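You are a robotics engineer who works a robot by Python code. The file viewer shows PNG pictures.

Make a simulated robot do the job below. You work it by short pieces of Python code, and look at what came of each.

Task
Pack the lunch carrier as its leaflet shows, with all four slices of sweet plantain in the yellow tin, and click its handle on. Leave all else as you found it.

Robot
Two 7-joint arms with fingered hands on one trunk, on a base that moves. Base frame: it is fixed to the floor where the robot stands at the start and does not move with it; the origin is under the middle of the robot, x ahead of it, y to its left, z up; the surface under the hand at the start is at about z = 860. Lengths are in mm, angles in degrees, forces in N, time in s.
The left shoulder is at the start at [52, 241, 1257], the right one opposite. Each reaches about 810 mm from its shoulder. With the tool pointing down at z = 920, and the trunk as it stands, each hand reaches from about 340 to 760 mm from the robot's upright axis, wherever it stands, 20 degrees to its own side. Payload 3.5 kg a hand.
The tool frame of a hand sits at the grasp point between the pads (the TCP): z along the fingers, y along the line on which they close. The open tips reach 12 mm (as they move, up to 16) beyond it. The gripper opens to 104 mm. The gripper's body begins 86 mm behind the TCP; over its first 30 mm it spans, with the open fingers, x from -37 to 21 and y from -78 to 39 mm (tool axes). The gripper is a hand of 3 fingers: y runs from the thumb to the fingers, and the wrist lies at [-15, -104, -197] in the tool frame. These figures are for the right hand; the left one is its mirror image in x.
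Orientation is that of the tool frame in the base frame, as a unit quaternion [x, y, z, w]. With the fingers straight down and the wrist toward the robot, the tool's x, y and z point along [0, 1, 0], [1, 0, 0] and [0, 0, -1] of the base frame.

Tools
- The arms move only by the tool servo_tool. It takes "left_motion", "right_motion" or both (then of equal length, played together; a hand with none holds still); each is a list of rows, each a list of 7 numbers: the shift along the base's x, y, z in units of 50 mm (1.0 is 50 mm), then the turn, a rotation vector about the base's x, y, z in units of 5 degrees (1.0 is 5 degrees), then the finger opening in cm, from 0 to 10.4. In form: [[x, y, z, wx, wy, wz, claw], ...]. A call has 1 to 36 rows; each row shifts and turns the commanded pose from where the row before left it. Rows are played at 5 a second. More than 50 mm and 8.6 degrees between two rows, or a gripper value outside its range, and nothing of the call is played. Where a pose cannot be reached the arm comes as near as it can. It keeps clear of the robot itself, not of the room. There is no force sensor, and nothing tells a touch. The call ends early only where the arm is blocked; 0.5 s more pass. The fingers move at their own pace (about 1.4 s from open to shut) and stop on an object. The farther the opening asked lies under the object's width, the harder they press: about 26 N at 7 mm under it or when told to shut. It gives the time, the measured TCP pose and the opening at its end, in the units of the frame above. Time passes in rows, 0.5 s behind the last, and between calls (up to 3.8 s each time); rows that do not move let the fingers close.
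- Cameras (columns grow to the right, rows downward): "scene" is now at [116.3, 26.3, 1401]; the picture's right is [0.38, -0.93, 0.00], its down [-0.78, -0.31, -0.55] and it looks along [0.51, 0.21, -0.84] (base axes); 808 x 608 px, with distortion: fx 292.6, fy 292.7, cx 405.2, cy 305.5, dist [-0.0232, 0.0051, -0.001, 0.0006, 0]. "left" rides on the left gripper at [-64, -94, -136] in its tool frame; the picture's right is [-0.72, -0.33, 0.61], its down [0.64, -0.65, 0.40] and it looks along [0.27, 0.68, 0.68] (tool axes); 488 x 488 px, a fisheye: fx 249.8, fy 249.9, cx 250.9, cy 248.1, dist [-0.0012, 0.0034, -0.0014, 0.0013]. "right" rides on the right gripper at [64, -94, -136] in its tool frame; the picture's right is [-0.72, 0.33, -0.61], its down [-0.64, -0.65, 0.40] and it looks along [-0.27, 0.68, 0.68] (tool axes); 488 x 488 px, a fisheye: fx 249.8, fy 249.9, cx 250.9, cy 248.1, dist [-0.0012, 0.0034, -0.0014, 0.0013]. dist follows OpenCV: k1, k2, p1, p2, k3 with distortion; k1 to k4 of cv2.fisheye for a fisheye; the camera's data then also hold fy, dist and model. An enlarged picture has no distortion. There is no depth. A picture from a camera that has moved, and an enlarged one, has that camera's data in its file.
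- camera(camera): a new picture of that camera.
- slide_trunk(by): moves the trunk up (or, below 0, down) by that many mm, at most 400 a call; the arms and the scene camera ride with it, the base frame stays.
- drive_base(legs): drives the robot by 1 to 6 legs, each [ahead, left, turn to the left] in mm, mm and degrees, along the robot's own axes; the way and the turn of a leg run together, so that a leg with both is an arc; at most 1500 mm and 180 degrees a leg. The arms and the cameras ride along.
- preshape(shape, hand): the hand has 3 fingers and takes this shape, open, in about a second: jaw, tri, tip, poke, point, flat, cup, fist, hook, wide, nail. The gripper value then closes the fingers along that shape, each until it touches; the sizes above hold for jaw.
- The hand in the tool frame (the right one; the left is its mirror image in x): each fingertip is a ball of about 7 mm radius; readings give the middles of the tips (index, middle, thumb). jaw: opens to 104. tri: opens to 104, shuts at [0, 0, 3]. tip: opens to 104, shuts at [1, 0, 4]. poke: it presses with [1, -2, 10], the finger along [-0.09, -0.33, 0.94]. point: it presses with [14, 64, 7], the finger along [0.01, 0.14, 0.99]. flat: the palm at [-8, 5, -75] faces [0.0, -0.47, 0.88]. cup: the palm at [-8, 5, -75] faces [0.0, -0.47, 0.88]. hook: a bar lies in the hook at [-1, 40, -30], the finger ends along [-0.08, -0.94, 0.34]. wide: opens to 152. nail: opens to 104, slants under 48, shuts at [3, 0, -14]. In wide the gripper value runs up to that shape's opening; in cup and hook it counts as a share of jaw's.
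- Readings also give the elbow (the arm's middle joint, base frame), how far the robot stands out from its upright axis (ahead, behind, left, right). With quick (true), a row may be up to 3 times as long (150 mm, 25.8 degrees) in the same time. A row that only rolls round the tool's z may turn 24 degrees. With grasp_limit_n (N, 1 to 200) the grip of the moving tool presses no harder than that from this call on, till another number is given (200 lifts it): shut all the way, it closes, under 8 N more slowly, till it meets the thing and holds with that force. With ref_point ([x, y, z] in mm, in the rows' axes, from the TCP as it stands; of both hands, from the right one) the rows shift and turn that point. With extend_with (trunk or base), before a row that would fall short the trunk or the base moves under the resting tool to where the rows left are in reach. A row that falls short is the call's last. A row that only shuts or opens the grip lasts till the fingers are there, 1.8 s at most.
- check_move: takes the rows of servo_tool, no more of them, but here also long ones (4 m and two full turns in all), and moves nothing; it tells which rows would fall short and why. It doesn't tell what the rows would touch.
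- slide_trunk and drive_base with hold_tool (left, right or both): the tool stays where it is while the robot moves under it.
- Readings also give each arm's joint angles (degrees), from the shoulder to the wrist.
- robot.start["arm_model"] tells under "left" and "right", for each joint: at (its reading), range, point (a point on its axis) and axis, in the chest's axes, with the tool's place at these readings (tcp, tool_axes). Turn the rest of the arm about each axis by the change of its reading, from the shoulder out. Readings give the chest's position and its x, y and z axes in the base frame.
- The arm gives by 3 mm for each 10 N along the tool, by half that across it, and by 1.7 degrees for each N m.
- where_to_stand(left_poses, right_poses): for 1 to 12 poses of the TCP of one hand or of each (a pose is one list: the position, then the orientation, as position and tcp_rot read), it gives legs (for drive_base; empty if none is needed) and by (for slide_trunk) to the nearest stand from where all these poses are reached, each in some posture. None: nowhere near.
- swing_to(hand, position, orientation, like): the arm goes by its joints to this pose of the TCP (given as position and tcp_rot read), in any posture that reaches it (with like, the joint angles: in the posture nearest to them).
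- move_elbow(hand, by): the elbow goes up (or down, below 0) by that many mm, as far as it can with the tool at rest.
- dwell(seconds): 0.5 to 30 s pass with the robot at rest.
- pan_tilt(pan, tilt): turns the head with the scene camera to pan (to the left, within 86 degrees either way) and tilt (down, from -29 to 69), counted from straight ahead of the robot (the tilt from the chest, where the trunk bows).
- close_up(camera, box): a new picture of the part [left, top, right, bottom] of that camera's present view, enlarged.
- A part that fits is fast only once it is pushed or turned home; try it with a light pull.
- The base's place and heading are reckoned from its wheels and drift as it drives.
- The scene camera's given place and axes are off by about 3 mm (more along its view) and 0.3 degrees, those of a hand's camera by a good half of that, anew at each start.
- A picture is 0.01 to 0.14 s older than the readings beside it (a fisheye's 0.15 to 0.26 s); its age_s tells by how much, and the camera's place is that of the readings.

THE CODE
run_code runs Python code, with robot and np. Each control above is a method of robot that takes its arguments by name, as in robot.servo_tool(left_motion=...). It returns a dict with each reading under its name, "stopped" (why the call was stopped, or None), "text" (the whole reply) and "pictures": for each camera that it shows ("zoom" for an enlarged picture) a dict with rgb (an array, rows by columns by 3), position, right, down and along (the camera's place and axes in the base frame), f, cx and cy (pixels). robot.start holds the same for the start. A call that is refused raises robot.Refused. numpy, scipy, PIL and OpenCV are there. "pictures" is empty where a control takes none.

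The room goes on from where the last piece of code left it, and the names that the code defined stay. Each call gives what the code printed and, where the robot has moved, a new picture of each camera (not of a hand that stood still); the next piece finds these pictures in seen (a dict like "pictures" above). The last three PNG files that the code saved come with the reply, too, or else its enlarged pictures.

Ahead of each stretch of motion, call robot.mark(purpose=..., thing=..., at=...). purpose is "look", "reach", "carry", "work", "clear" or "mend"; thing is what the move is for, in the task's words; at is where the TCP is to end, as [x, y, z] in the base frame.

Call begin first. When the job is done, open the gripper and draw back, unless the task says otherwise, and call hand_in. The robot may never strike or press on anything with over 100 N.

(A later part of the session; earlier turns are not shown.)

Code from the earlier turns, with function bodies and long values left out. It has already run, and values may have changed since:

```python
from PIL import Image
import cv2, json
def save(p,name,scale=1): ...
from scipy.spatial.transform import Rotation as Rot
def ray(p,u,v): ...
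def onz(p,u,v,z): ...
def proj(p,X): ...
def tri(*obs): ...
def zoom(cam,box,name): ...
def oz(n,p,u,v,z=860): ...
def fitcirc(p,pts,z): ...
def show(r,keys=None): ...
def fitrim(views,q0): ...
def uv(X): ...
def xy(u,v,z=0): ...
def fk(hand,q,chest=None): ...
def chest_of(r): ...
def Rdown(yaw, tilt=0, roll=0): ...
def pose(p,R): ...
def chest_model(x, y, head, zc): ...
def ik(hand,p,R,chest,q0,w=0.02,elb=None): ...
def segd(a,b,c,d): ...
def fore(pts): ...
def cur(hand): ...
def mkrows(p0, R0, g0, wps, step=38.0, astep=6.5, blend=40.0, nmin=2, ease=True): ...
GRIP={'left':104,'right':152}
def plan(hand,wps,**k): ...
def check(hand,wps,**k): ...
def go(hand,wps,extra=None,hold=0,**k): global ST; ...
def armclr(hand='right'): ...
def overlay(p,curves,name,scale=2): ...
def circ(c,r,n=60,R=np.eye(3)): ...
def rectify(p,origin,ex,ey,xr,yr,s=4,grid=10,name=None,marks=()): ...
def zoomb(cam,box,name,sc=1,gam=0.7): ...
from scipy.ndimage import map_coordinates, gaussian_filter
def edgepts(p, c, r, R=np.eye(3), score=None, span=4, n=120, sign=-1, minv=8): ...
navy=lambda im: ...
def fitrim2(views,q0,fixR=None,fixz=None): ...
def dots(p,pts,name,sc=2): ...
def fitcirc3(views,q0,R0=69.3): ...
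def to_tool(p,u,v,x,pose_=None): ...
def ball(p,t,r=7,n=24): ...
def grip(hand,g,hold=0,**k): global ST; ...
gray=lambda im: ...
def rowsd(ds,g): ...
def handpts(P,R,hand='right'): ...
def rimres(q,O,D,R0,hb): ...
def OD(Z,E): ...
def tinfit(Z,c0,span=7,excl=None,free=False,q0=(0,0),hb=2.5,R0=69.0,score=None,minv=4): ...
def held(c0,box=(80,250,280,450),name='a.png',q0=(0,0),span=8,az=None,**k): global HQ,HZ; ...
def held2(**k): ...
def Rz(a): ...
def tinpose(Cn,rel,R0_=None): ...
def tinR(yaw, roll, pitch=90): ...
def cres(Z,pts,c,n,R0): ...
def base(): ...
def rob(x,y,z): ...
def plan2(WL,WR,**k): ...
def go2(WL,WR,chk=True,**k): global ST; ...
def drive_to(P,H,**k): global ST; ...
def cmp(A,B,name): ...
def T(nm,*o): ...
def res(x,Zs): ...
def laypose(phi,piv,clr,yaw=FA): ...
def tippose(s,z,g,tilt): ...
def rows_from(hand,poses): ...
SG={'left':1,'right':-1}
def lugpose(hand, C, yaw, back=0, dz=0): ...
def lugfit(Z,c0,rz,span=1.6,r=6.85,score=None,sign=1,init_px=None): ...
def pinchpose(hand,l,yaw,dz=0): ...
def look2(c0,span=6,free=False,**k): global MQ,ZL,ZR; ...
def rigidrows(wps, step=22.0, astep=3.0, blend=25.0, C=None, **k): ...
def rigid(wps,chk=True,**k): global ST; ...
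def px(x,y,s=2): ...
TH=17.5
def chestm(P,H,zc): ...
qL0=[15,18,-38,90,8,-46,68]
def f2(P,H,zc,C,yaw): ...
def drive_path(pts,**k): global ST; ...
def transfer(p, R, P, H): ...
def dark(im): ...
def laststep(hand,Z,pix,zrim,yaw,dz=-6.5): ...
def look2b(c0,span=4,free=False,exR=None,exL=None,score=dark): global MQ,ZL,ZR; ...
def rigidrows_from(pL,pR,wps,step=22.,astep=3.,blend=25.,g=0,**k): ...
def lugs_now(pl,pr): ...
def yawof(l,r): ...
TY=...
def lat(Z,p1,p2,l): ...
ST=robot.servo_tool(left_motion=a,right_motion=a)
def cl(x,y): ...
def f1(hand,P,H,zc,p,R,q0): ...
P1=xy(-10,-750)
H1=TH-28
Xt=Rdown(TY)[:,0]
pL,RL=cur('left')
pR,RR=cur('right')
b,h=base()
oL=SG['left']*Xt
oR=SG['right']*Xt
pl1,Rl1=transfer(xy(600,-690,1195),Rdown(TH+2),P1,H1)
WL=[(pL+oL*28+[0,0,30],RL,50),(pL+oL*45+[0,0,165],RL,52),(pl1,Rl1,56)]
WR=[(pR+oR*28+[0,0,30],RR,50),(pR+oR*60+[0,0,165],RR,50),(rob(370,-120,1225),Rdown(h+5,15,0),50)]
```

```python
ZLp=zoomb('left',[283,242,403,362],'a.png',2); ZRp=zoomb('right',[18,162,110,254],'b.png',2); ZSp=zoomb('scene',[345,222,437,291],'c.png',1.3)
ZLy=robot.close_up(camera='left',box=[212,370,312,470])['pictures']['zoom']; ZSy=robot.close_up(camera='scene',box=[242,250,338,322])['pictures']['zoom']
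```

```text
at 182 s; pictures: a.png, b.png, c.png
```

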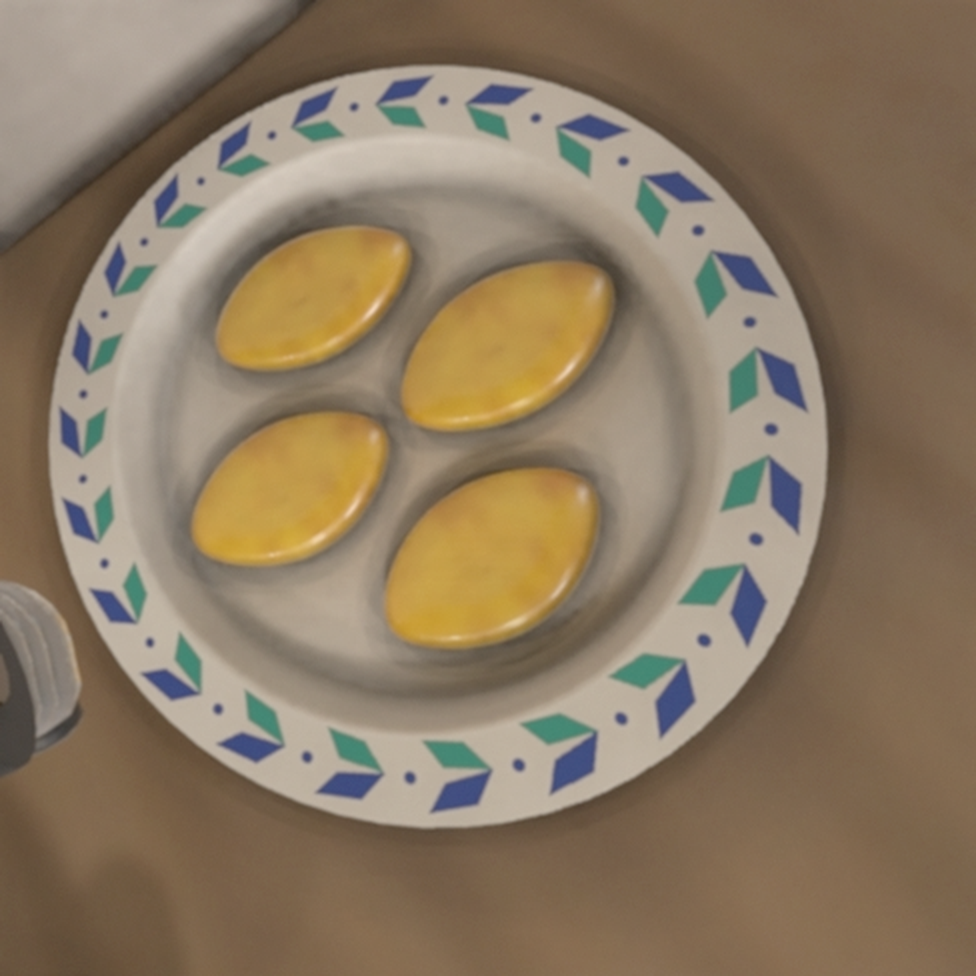

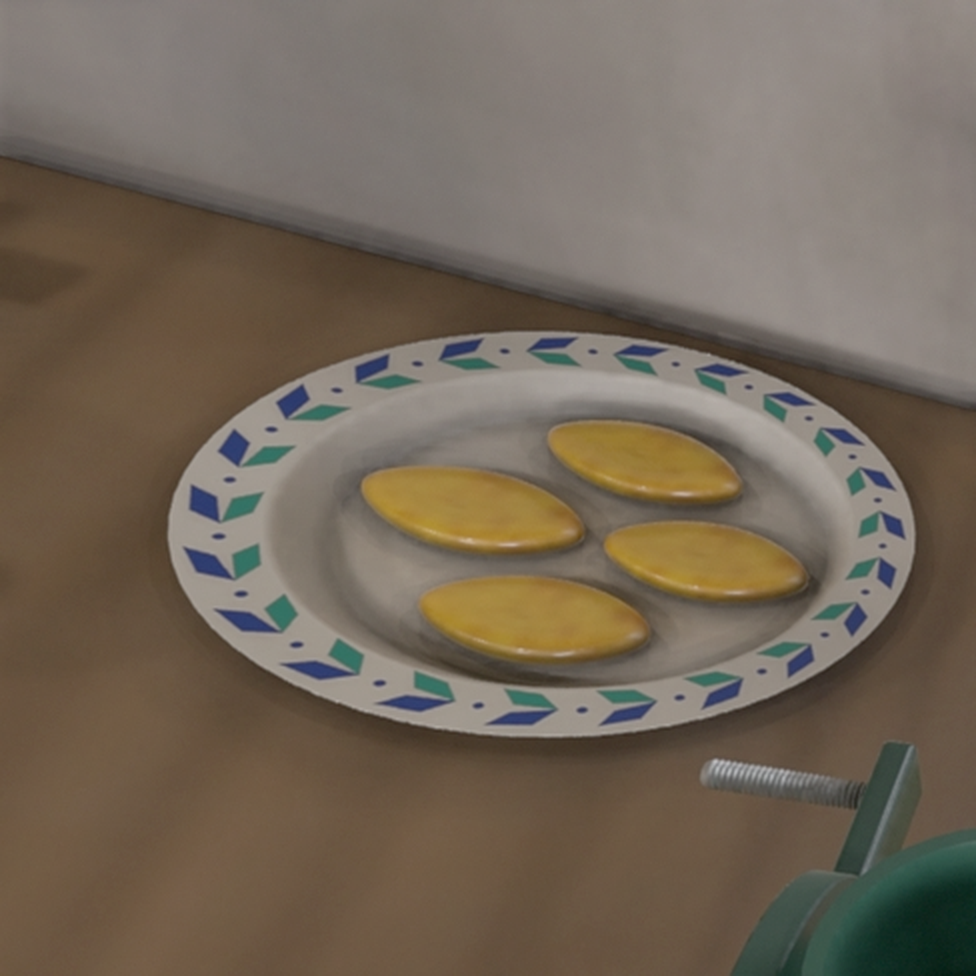

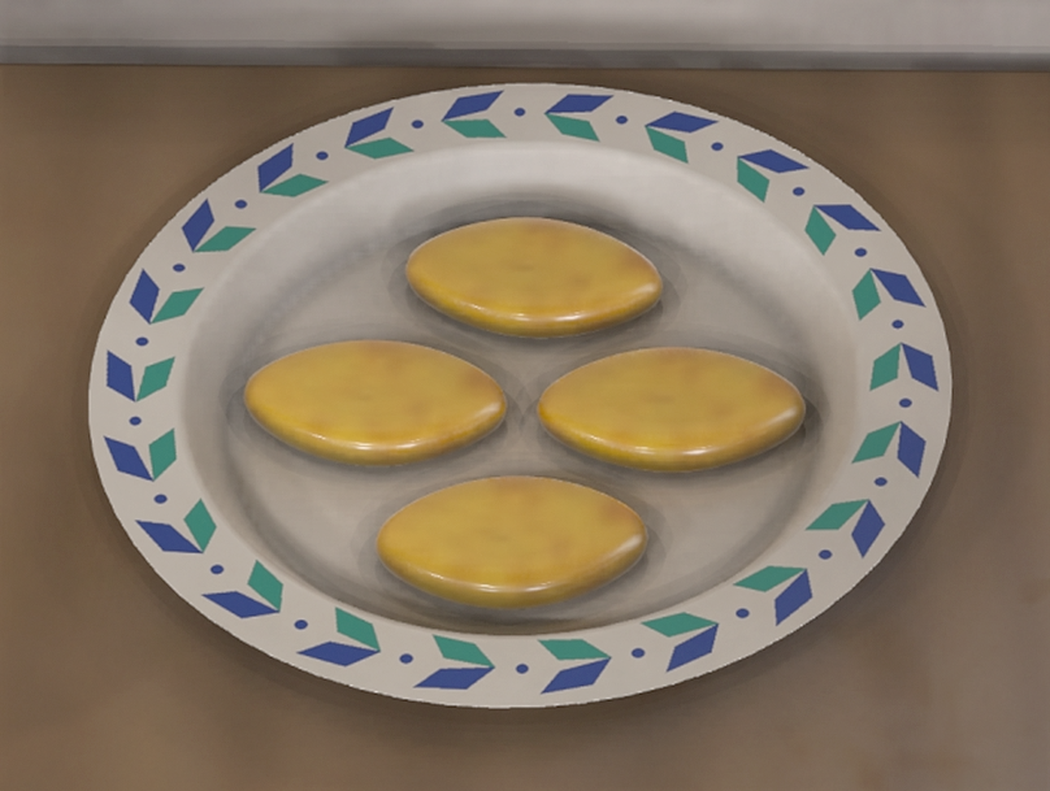

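```python
from scipy import ndimage as ndi
def yblobs(Z,minarea=600):
    im=Z['rgb'].astype(float); r,g,b_=im[...,0],im[...,1],im[...,2]
    s=(np.minimum(r,g*1.25)-b_)/(r+10)
    m=ndi.binary_fill_holes(ndi.binary_closing((gaussian_filter(s,1)>0.56)&(g>0.55*r),iterations=2))
    lab,n=ndi.label(m); out=[]
    for i in range(1,n+1):
        mm=(lab==i)
        if mm.sum()<minarea: continue
        c=max(cv2.findContours(mm.astype('uint8'),cv2.RETR_EXTERNAL,cv2.CHAIN_APPROX_NONE)[0],key=len)
        c=cv2.convexHull(c)[:,0].astype(float); out.append(c)
    return out
def shape_on(Z,c,z):
    P=np.array([uv(onz(Z,x,y,z))[:2] for x,y in c]).astype('float32'); M=cv2.moments(P)
    cen=np.array([M['m10'],M['m01']])/M['m00']; Cv=np.array([[M['mu20'],M['mu11']],[M['mu11'],M['mu02']]])/M['m00']
    w,Vv=np.linalg.eigh(Cv); n=Vv[:,0]*np.sign(Vv[0,0]); l=Vv[:,1]
    return cen,np.degrees(np.arctan2(n[1],n[0])),np.ptp(P@n),np.ptp(P@l)
B={}
for nm,Z in (('L',ZLp),('R',ZRp),('S',ZSp)):
    cs=yblobs(Z); B[nm]=[]
    for c in cs:
        cen,yw,w,l=shape_on(Z,c,870); B[nm].append((cen,c)); print(nm,cen.round(1),'yaw',round(yw,1),'w',round(w,1),'l',round(l,1))
for cen,c in B['L']:
    obs=[]
    for nm,Z in (('L',ZLp),('R',ZRp),('S',ZSp)):
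        k=min(B[nm],key=lambda e:np.linalg.norm(e[0]-cen)); obs.append((Z,*proj(Z,xy(*k[0],870))[0]))
    T('slice',*obs)
for nm,o in (('near dot',((ZLp,*px(622,718)),(ZRp,*px(478,706)),(ZSp,*px(522,668,1.3)))),('far dot',((ZLp,*px(272,135)),(ZRp,*px(676,364)),(ZSp,*px(519,112,1.3))))):
    T(nm,*o)
Image.fromarray(ZLy['rgb'].astype('uint8')).resize((976,976),Image.LANCZOS).save('a.png'); Image.fromarray(ZSy['rgb'].astype('uint8')).save('b.png')
```

```text
L [ 740.5 -687.8] yaw -6.4 w 37.5 l 63.9
L [ 693.5 -724.8] yaw 1.9 w 37.7 l 62.9
L [ 694.1 -649.4] yaw -3.4 w 36.6 l 64.1
L [ 647.4 -686.9] yaw 4.3 w 36.5 l 62.9
R [ 736.4 -690.2] yaw -8.5 w 37.2 l 63.2
R [ 690.8 -651.5] yaw -6.6 w 38.1 l 63.4
R [ 690.1 -726.1] yaw 2.2 w 37.5 l 60.3
R [ 644.7 -688. ] yaw 5.8 w 38.2 l 59.6
S [ 744.9 -694. ] yaw -5.5 w 39.8 l 66.0
S [ 698.3 -654.9] yaw -4.1 w 39.6 l 67.0
S [ 697.3 -730.6] yaw 5.1 w 40.5 l 64.6
S [ 650.9 -691.6] yaw 5.9 w 40.6 l 63.2
slice [ 910.2 -438.3  875.4] table [ 736.2 -691.7  875.4] [3.2, 3.4, 3.5]
slice [ 877.  -486.6  874.8] table [ 690.1 -727.8  874.8] [2.9, 3.1, 3.4]
slice [ 854.9 -415.6  875.5] table [ 690.4 -653.4  875.5] [2.8, 3.1, 3.0]
slice [ 822.3 -464.   874.6] table [ 644.7 -689.8  874.6] [2.4, 2.7, 2.7]
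near dot [ 776.5 -486.3  885.8] table [ 594.3 -697.3  885.8] [2.7, 2.9, 3.0]
far dot [ 945.2 -436.1  904.7] table [ 770.3 -700.1  904.7] [13.5, 5.5, 9.4]
at 182 s; pictures: a.png, b.png
```

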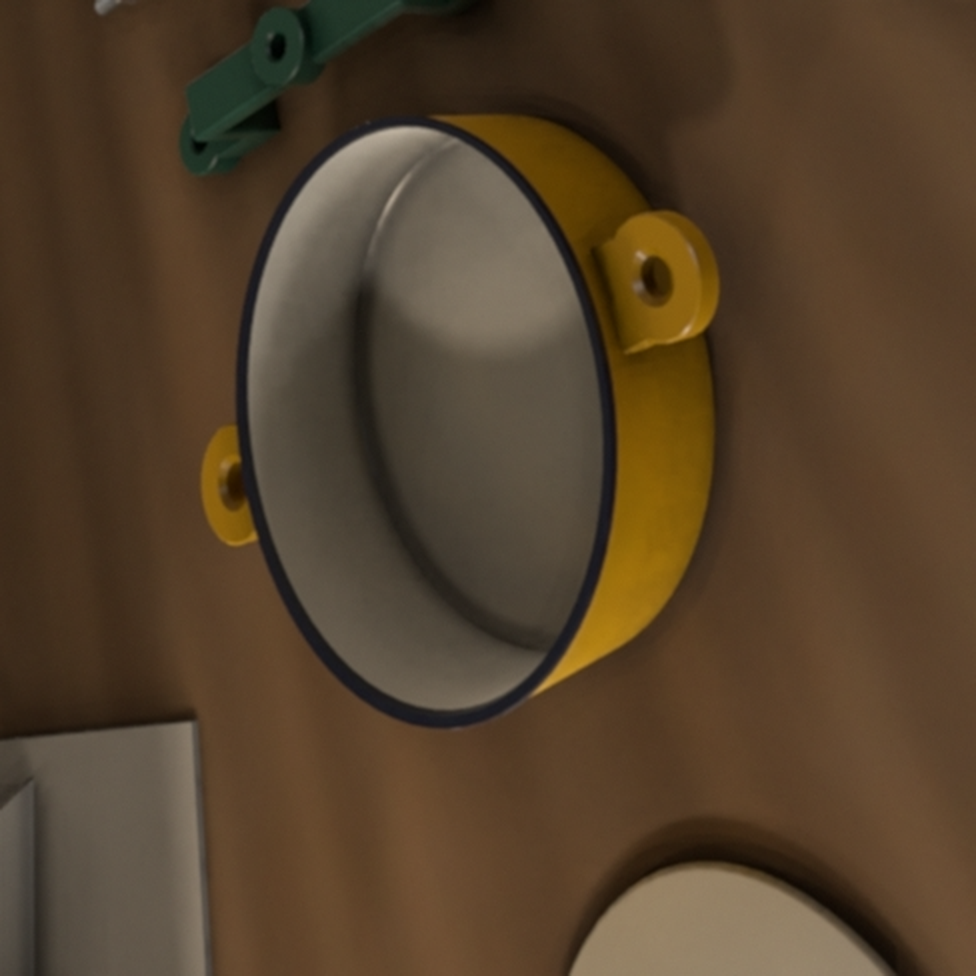

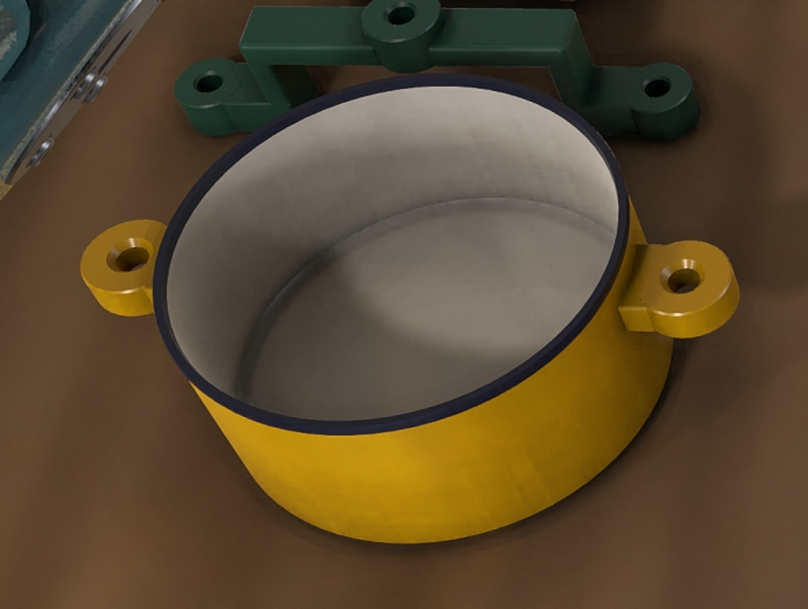

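```python
l1=T('yellow right lug',(ZLy,*px(654,276)),(ZSy,683,274)); l2=T('yellow left lug',(ZLy,*px(232,482)),(ZSy,131,256))
for Z,p1,p2,s in ((ZLy,(654,276),(232,482),2),(ZSy,(683,274),(131,256),1)):
    a_,b_=onz(Z,*px(*p1,s),918),onz(Z,*px(*p2,s),918); c0=(a_+b_)/2; c0[2]=930
    q,E=tinfit(Z,c0,span=5,hb=3.7); print(uv(q[:3]),uv(a_),uv(b_),'yaw table',yawof(b_,a_)-TH)
SLI={'A':(739.5,-688.5,-6),'B':(692.7,-725.3,2.5),'C':(693.3,-650,-4),'D':(646.6,-687.3,5)}
for k,(u_,v_,yw) in SLI.items():
    p0,R0=cur('left'); tg=xy(u_,v_,874); rv=Rot.from_matrix(Rdown(TH+yw)@R0.T).as_rotvec()*57.3
    c=robot.check_move(left_motion=[[*((tg-p0)/50),*(rv/5),4.6]]); print(k,c['text'].split('\n')[0])
b,h=base()
for zc in (1351,1320,1300,1280): print(zc,f1('left',b,h,zc,xy(739.5,-688.5,874),Rdown(TH-6),qL0),f1('left',b,h,zc,xy(560,-435,880),Rdown(TH-6),qL0))
```

```text
yellow right lug [ 688.2 -339.9  924.7] table [ 554.1 -531.1  924.7] [0.9, 0.9]
yellow left lug [ 641.4 -175.2  922.4] table [ 559.1 -359.9  922.4] [0.6, 0.6]
rim [ 664.3 -254.   931.9    0.     0. ] [0.09, 0.17, 0.42] 120
[ 557.1 -442.   931.9] [ 555.2 -526.4  918. ] [ 559.8 -354.8  918. ] yaw table -1.5653527045117013
rim [ 661.2 -261.9  940.2    0.     0. ] [0.08, 0.15, 0.23] 112
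[ 551.8 -448.6  940.2] [ 559.1 -529.4  918. ] [ 562.2 -357.6  918. ] yaw table -1.0480145638082305
A left hand would fall short: row 1 (row 1: the arm is stretched; short by 5.0 mm and 0.0 degrees; the last pose is in reach with the trunk moved by -100.0 mm; with extend_with the robot looks for a place from which the rows are in reach)
B every row is in reach
C every row is in reach
D every row is in reach
1351 l e0 [53, 22, -35, 27, 24, -37, 28] elb [394, -578, 1181]  l e0 [-20, 72, -14, 94, 25, -29, 66] elb [269, -293, 1249] 
1320 l e0 [49, 27, -35, 44, 24, -47, 33] elb [393, -545, 1142]  l e0 [-31, 66, 8, 100, 33, -36, 49] elb [240, -287, 1203] 
1300 l e0 [48, 30, -34, 51, 24, -52, 34] elb [395, -532, 1122]  l e0 [-31, 57, 18, 103, 38, -44, 35] elb [215, -294, 1155] 
1280 l e0 [48, 32, -34, 56, 24, -56, 35] elb [397, -522, 1103]  l e0 [-30, 52, 24, 107, 39, -51, 29] elb [203, -301, 1120]
at 182 s; pictures: scene
```

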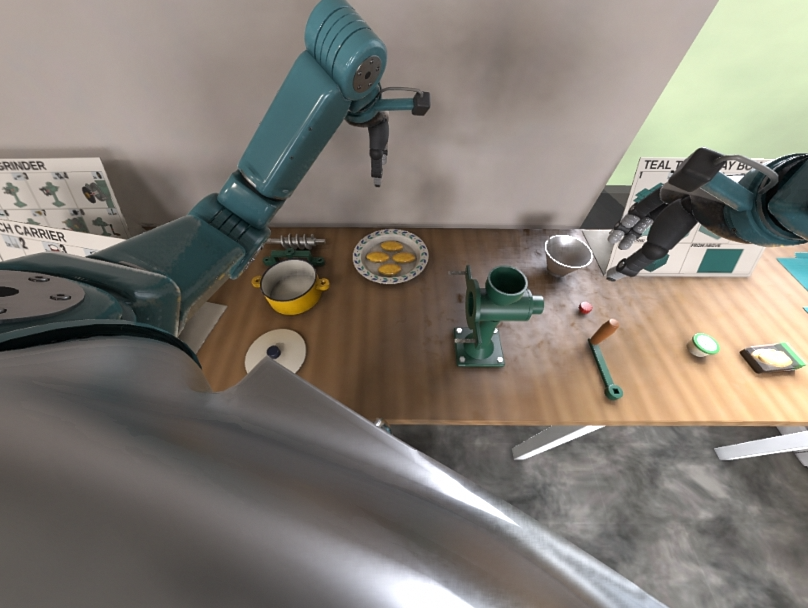

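```python
YC=np.array([663.5,-255,930.])
u_,v_,yw=SLI['C']
robot.mark(purpose='reach',thing='slice of sweet plantain',at=list(map(float,xy(u_,v_,876))))
ST=robot.slide_trunk(by=-30)
r=go('left',[(xy(u_,v_,915),Rdown(TH+yw),49)])
ZL=zoomb('left',[215,225,365,375],'a.png',2); ZS=zoomb('scene',[335,205,440,295],'c.png',1.2)
```

```text
stopped None | pos [ 854.8 -407.7  914.2] err [-1.9  3.7 -0.8] rot err [-0.1  0.2 -0. ] grip 50.2 
 joints [33.8, 33.6, -19.6, 71.7, 18.8, -63.2, 34.0] elbow [481.1, -357.3, 1115.1] tips [[-5.9, 31.5, 3.9], [10.9, 31.2, 3.8], [0.1, -32.9, 2.0]] chest [229.6, -712.0, 1320.3]
at 186 s; pictures: scene, right, left, a.png, c.png
```

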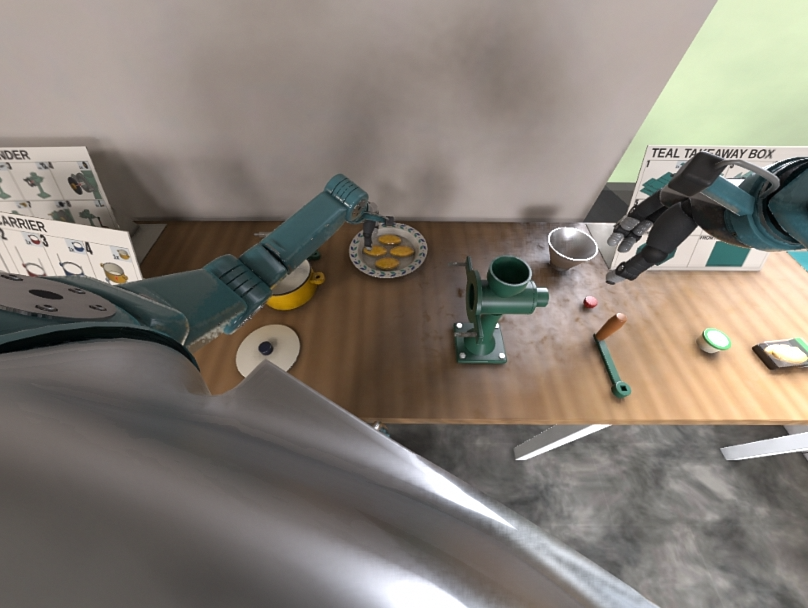

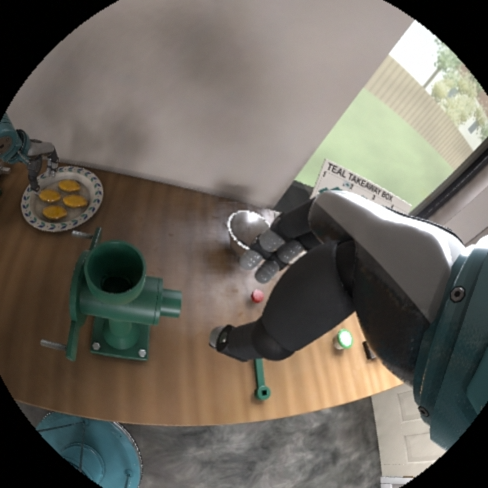

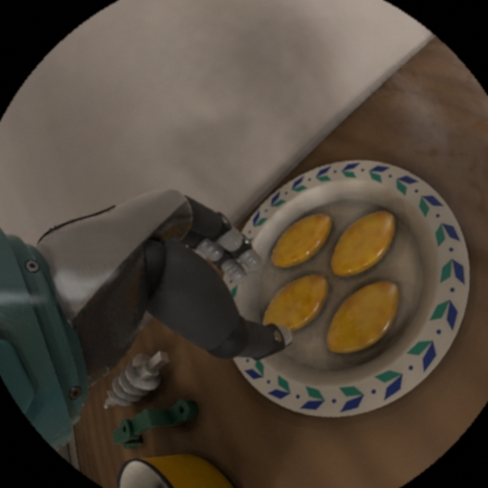

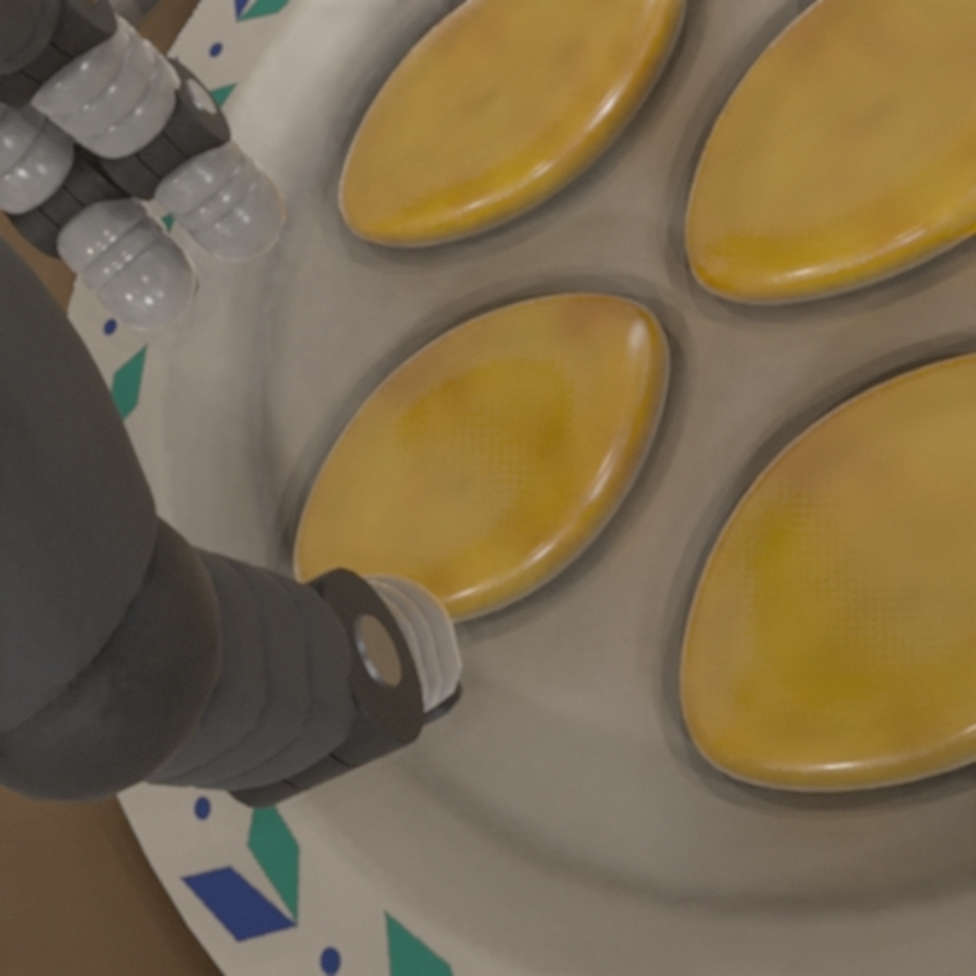

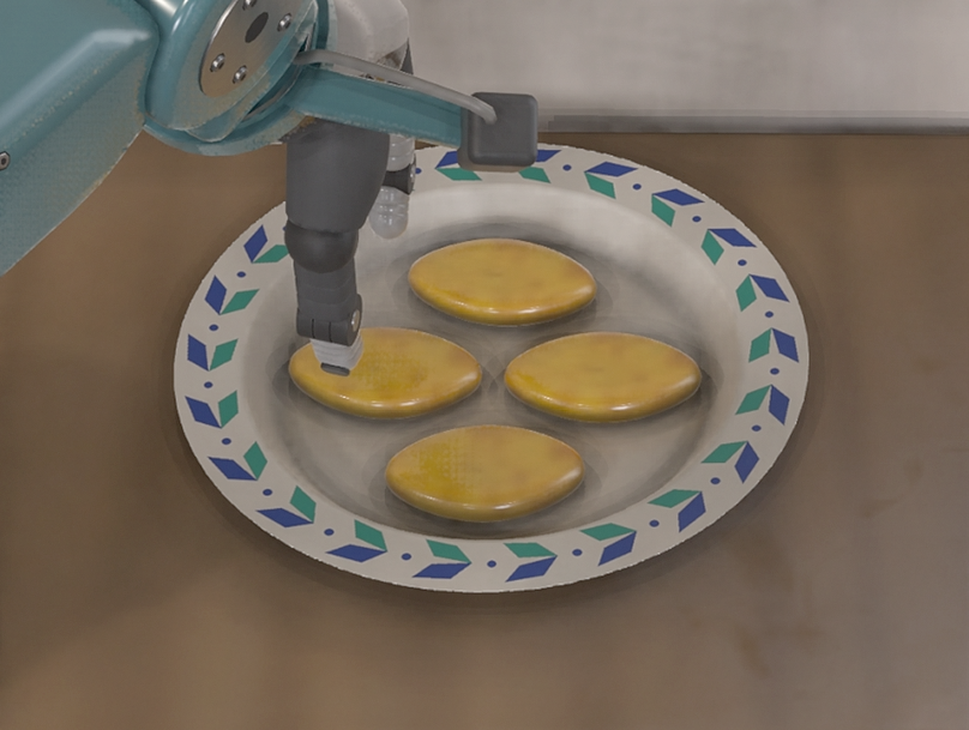

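```python
Z41=zoomb('left',[255,200,415,360],'a.png',1.5)
cs=yblobs(Z41); print(len(cs))
def cenpix(Z,c,z=871): return proj(Z,xy(*shape_on(Z,c,z)[0],z))[0]
for c in cs:
    cen,yw,w,l=shape_on(Z41,c,871); k=min(B['L'],key=lambda e:np.linalg.norm(e[0]-cen))
    print(cen.round(1),round(yw,1),round(w,1),round(l,1)); T('  ',(Z41,*cenpix(Z41,c)),(ZLp,*cenpix(ZLp,k[1])))
for z in (866,870,874):
    P_=np.array([shape_on(Z41,c,z)[0] for c in cs]); Q_=np.array([shape_on(ZLp,c,z)[0] for _,c in B['L']])
    print(z,np.sqrt(((P_-P_.mean(0))**2).sum(1).mean()),np.sqrt(((Q_-Q_.mean(0))**2).sum(1).mean()),P_.mean(0),Q_.mean(0))
print(uv(cur('left')[0]))
```

```text
4
[ 693.8 -727.6] 1.5 37.7 64.2
   [ 874.4 -485.4  882.5] table [ 688.  -725.9  882.5] [0.4, 0.4]
[ 740.4 -690.9] -5.9 38.0 63.4
   [ 910.3 -436.5  876. ] table [ 736.9 -690.   876. ] [1.3, 1.3]
[ 694.6 -653.8] -7.0 35.7 64.1
   [ 859.  -411.8  868.3] table [ 695.4 -651.   868.3] [2.1, 2.1]
[ 648.  -689.9] 3.3 36.8 64.1
   [ 815.7 -469.   906.8] table [ 636.9 -692.6  906.8] [0.8, 0.8]
866 42.962073234103734 42.73352221776637 [ 696.9 -690.1] [ 695.5 -686.7]
870 42.034169047935066 42.36481206643079 [ 694.7 -690.4] [ 693.9 -687.2]
874 41.1062548818444 41.996096673563144 [ 692.6 -690.8] [ 692.2 -687.8]
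[ 692.6 -645.9  914.2]
at 186 s; pictures: a.png
```

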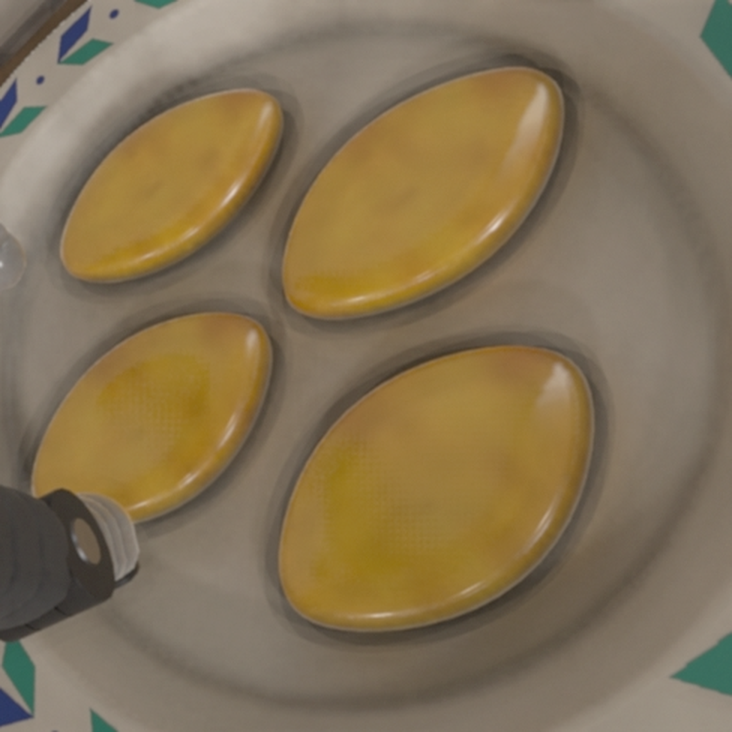

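```python
r=go('left',[(xy(695.3,-653.3,875.5),Rdown(TH-4),47)],step=14)
ZL=zoomb('left',[205,225,345,365],'a.png',2); ZS=zoomb('scene',[345,222,420,285],'c.png',1.2); ZRr=zoomb('right',[20,165,80,225],'b.png',2)
```

```text
stopped None | pos [ 860.7 -414.7  877.1] err [ 1.1 -0.7  1.6] rot err [ 0.1 -0.1 -0. ] grip 48.2 
 joints [34.3, 30.1, -20.9, 63.6, 15.9, -56.0, 34.2] elbow [480.7, -370.3, 1105.1] tips [[-5.7, 30.9, 4.1], [10.5, 31.0, 3.3], [0.4, -32.0, 2.9]] chest [229.6, -712.1, 1320.2]
at 188 s; pictures: scene, left, a.png, c.png, b.png
```

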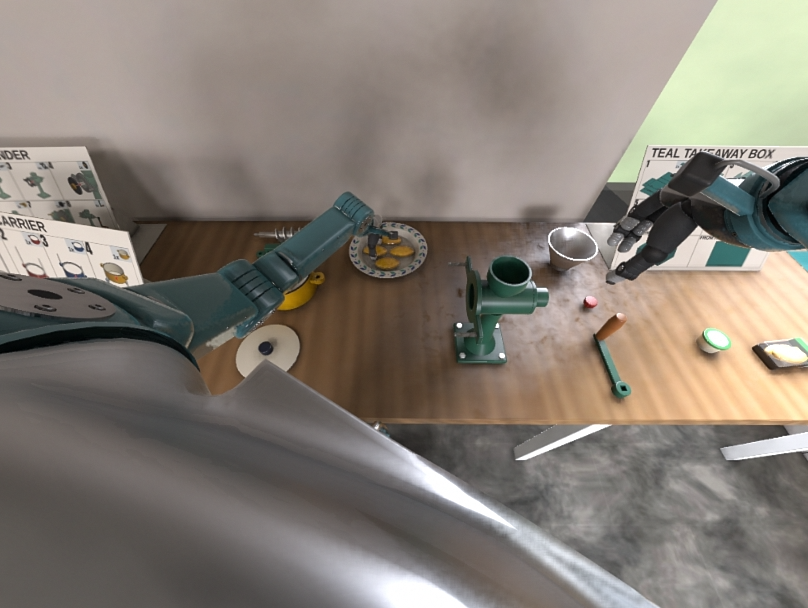

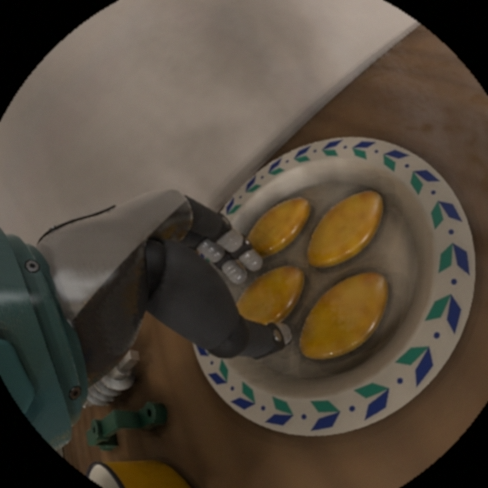

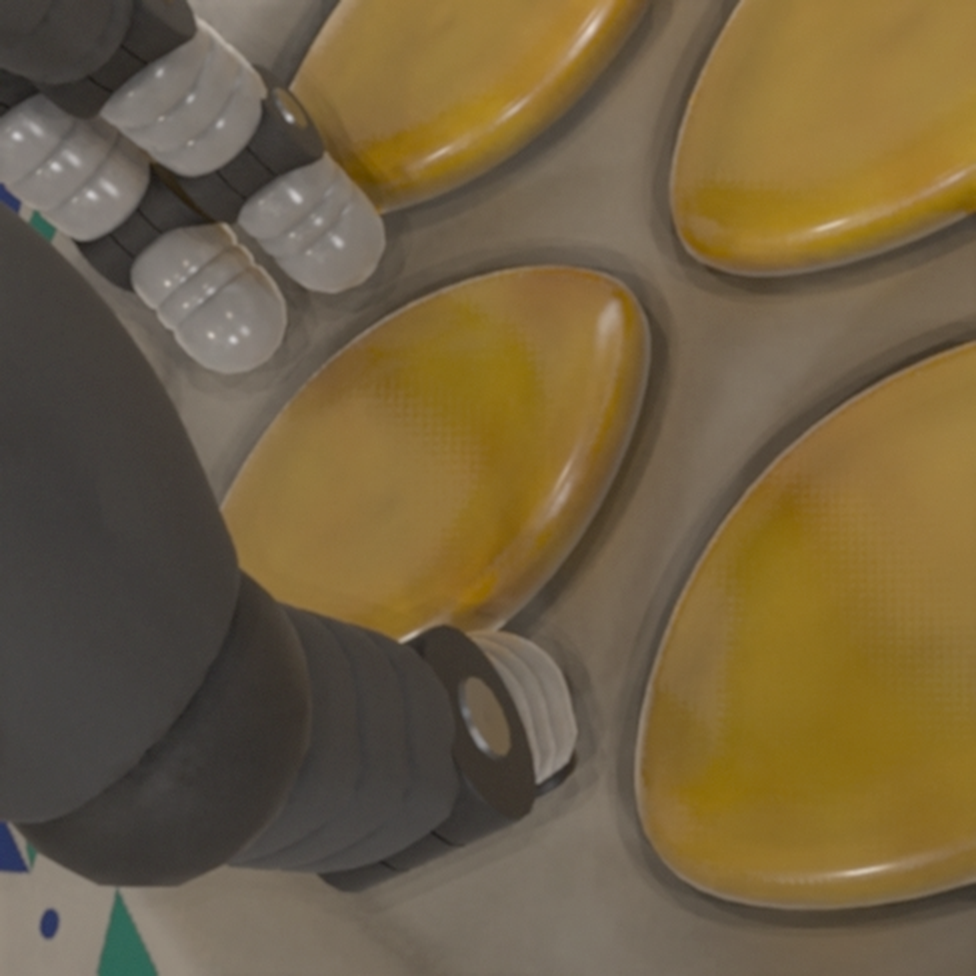

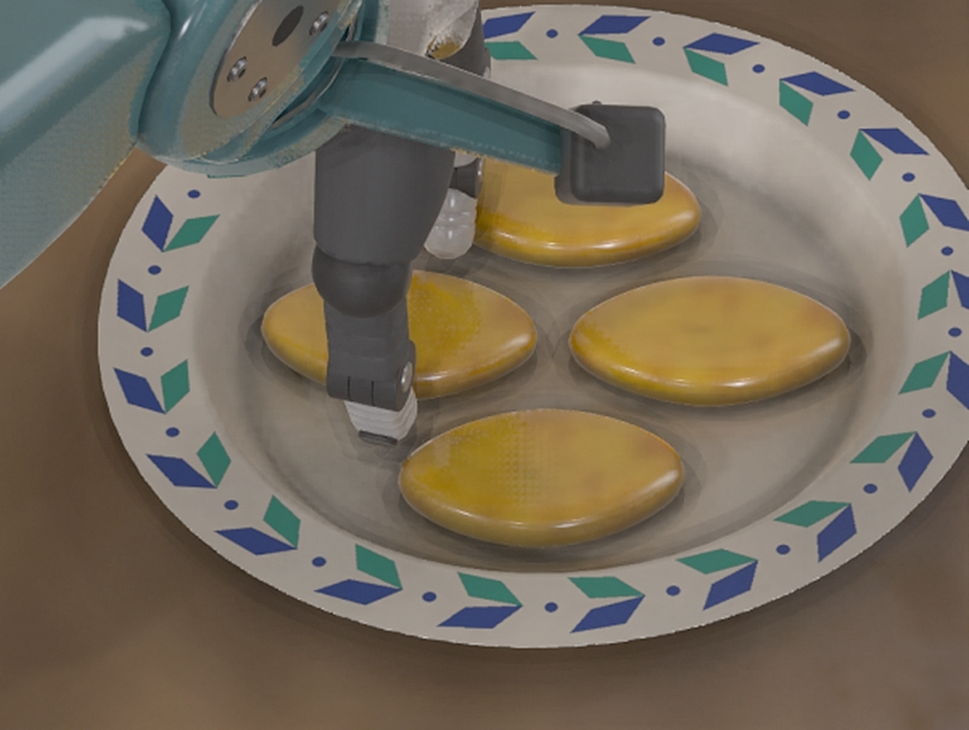

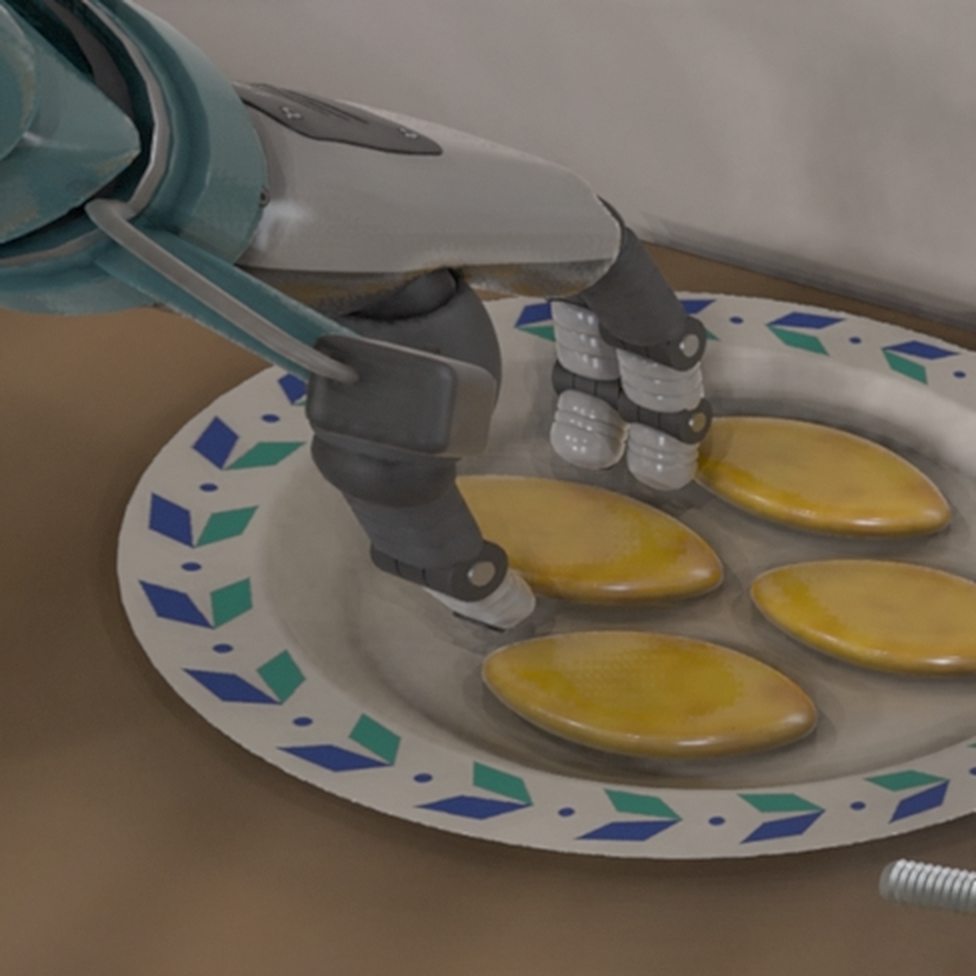

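```python
r=grip('left',0,grasp_limit_n=6)
if r['left_grip_width']>25:
    robot.mark(purpose='carry',thing='slice of sweet plantain',at=list(map(float,YC+[0,0,-50])))
    ST=robot.servo_tool(left_motion=rowsd([[0,0,6],[0,0,11],[0,0,13]],0)); show(ST,['left_position','left_grip','left_fing'])
ZL=zoomb('left',[205,225,345,365],'a.png',1.5); ZRr=zoomb('right',[20,155,80,215],'b.png',1.5)
```

```text
stopped None t 188.9 pos [860.6, -412.4, 876.8] grip 31.6 tips [[-5.7, 20.2, 3.1], [10.8, 21.1, 4.0], [-0.4, -24.8, 3.0]]
stopped None
left_position [860.9, -414.4, 905.9]
left_grip_width 13.3
left_fingertips [[-6.2, 13.0, 5.1], [11.0, 15.4, 3.8], [0.0, -15.0, 2.3]]
at 190 s; pictures: scene, left, a.png, b.png
```

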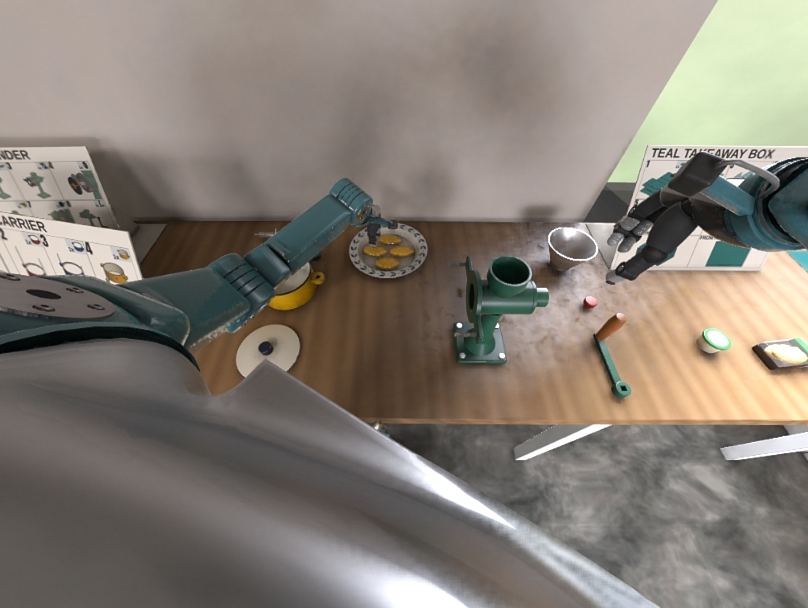

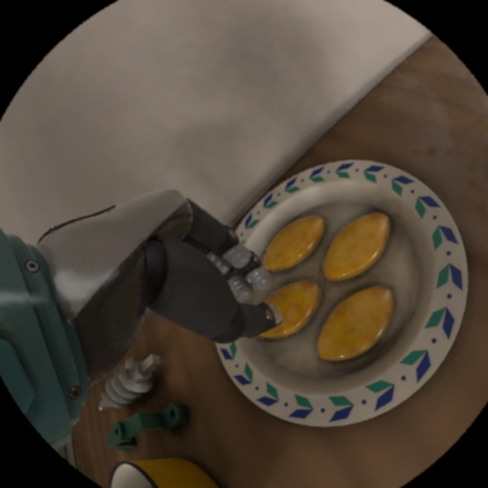

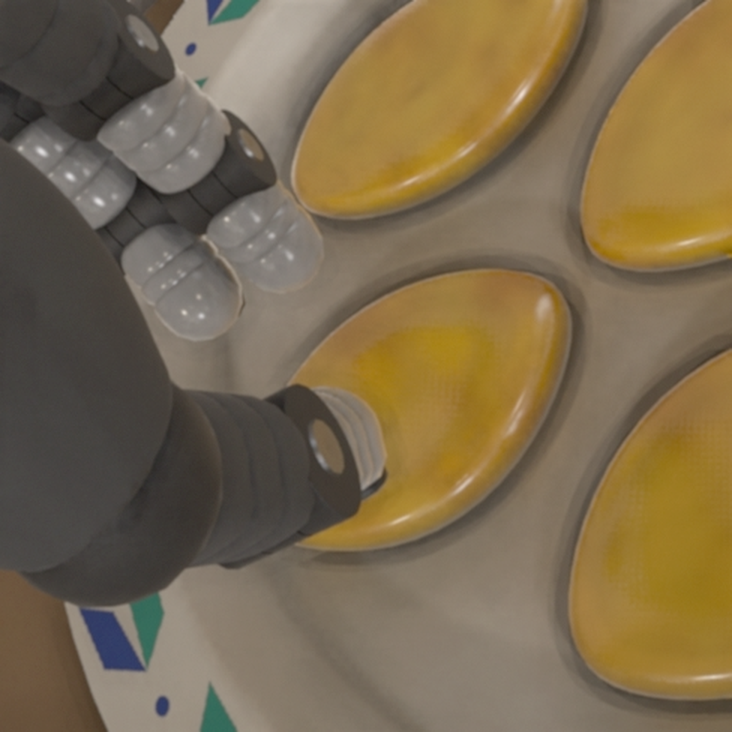

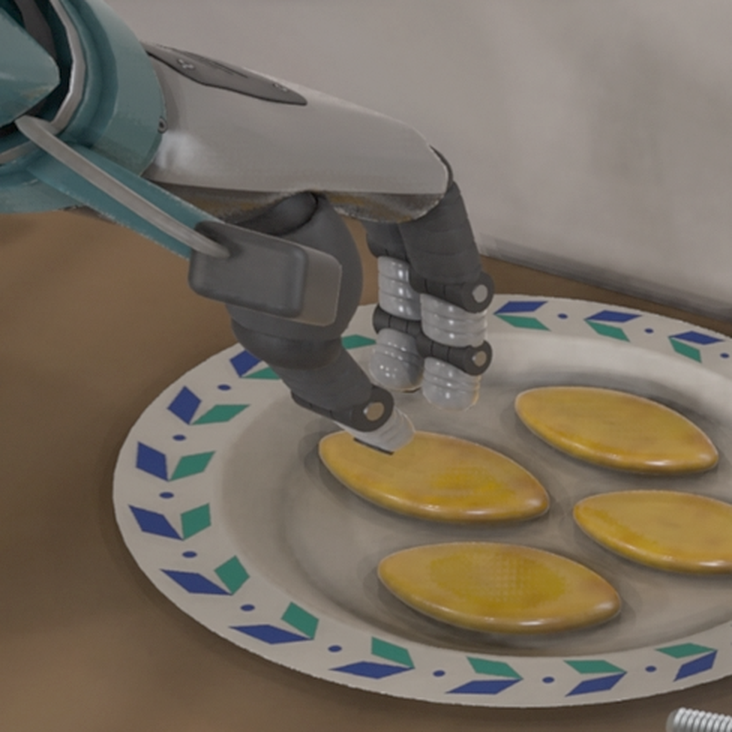

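```python
robot.mark(purpose='mend',thing='slice of sweet plantain',at=list(map(float,xy(695,-653,872))))
ST=robot.preshape(shape='nail',hand='left'); GRIP['left']=104; show(ST,['left_position','left_grip','left_fing'])
r=grip('left',47,grasp_limit_n=200)
Z42=zoomb('left',[240,200,405,365],'a.png',2); ZRr=zoomb('right',[20,155,80,215],'b.png',1.5)
cs=yblobs(Z42)
for z in (864,868,872):
    P_=np.array([shape_on(Z42,c,z)[0] for c in cs]); Q_=np.array([shape_on(ZLp,c,z)[0] for _,c in B['L']]); R_=np.array([shape_on(Z41,c,z)[0] for c in yblobs(Z41)])
    def sp(P):
        P=np.array([p for p in P if p[1]<-670]); return round(float(np.sqrt(((P-P.mean(0))**2).sum(1).mean())),2)
    print(z,sp(P_),sp(R_),sp(Q_),P_.round(1).tolist())
```

```text
stopped None
left_position [861.0, -414.6, 905.7]
left_grip_width 95.7
left_fingertips [[0.1, 53.6, 4.1], [7.7, -4.4, -47.0], [0.6, -57.0, 1.5]]
stopped None t 193.0 pos [861.0, -414.5, 905.7] grip 47.3 tips [[-1.1, 29.3, -14.6], [9.1, -2.8, -46.8], [-1.4, -31.7, -14.7]]
864 43.27 43.2 42.47 [[697.3, -728.0], [745.9, -690.3], [697.3, -654.4], [649.5, -689.2]]
868 42.3 42.28 42.1 [[695.1, -727.7], [742.5, -690.7], [695.1, -655.7], [648.3, -689.7]]
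872 41.33 41.35 41.74 [[692.8, -727.3], [739.1, -691.2], [692.8, -657.0], [647.1, -690.2]]
at 193 s; pictures: scene, left, a.png, b.png
```

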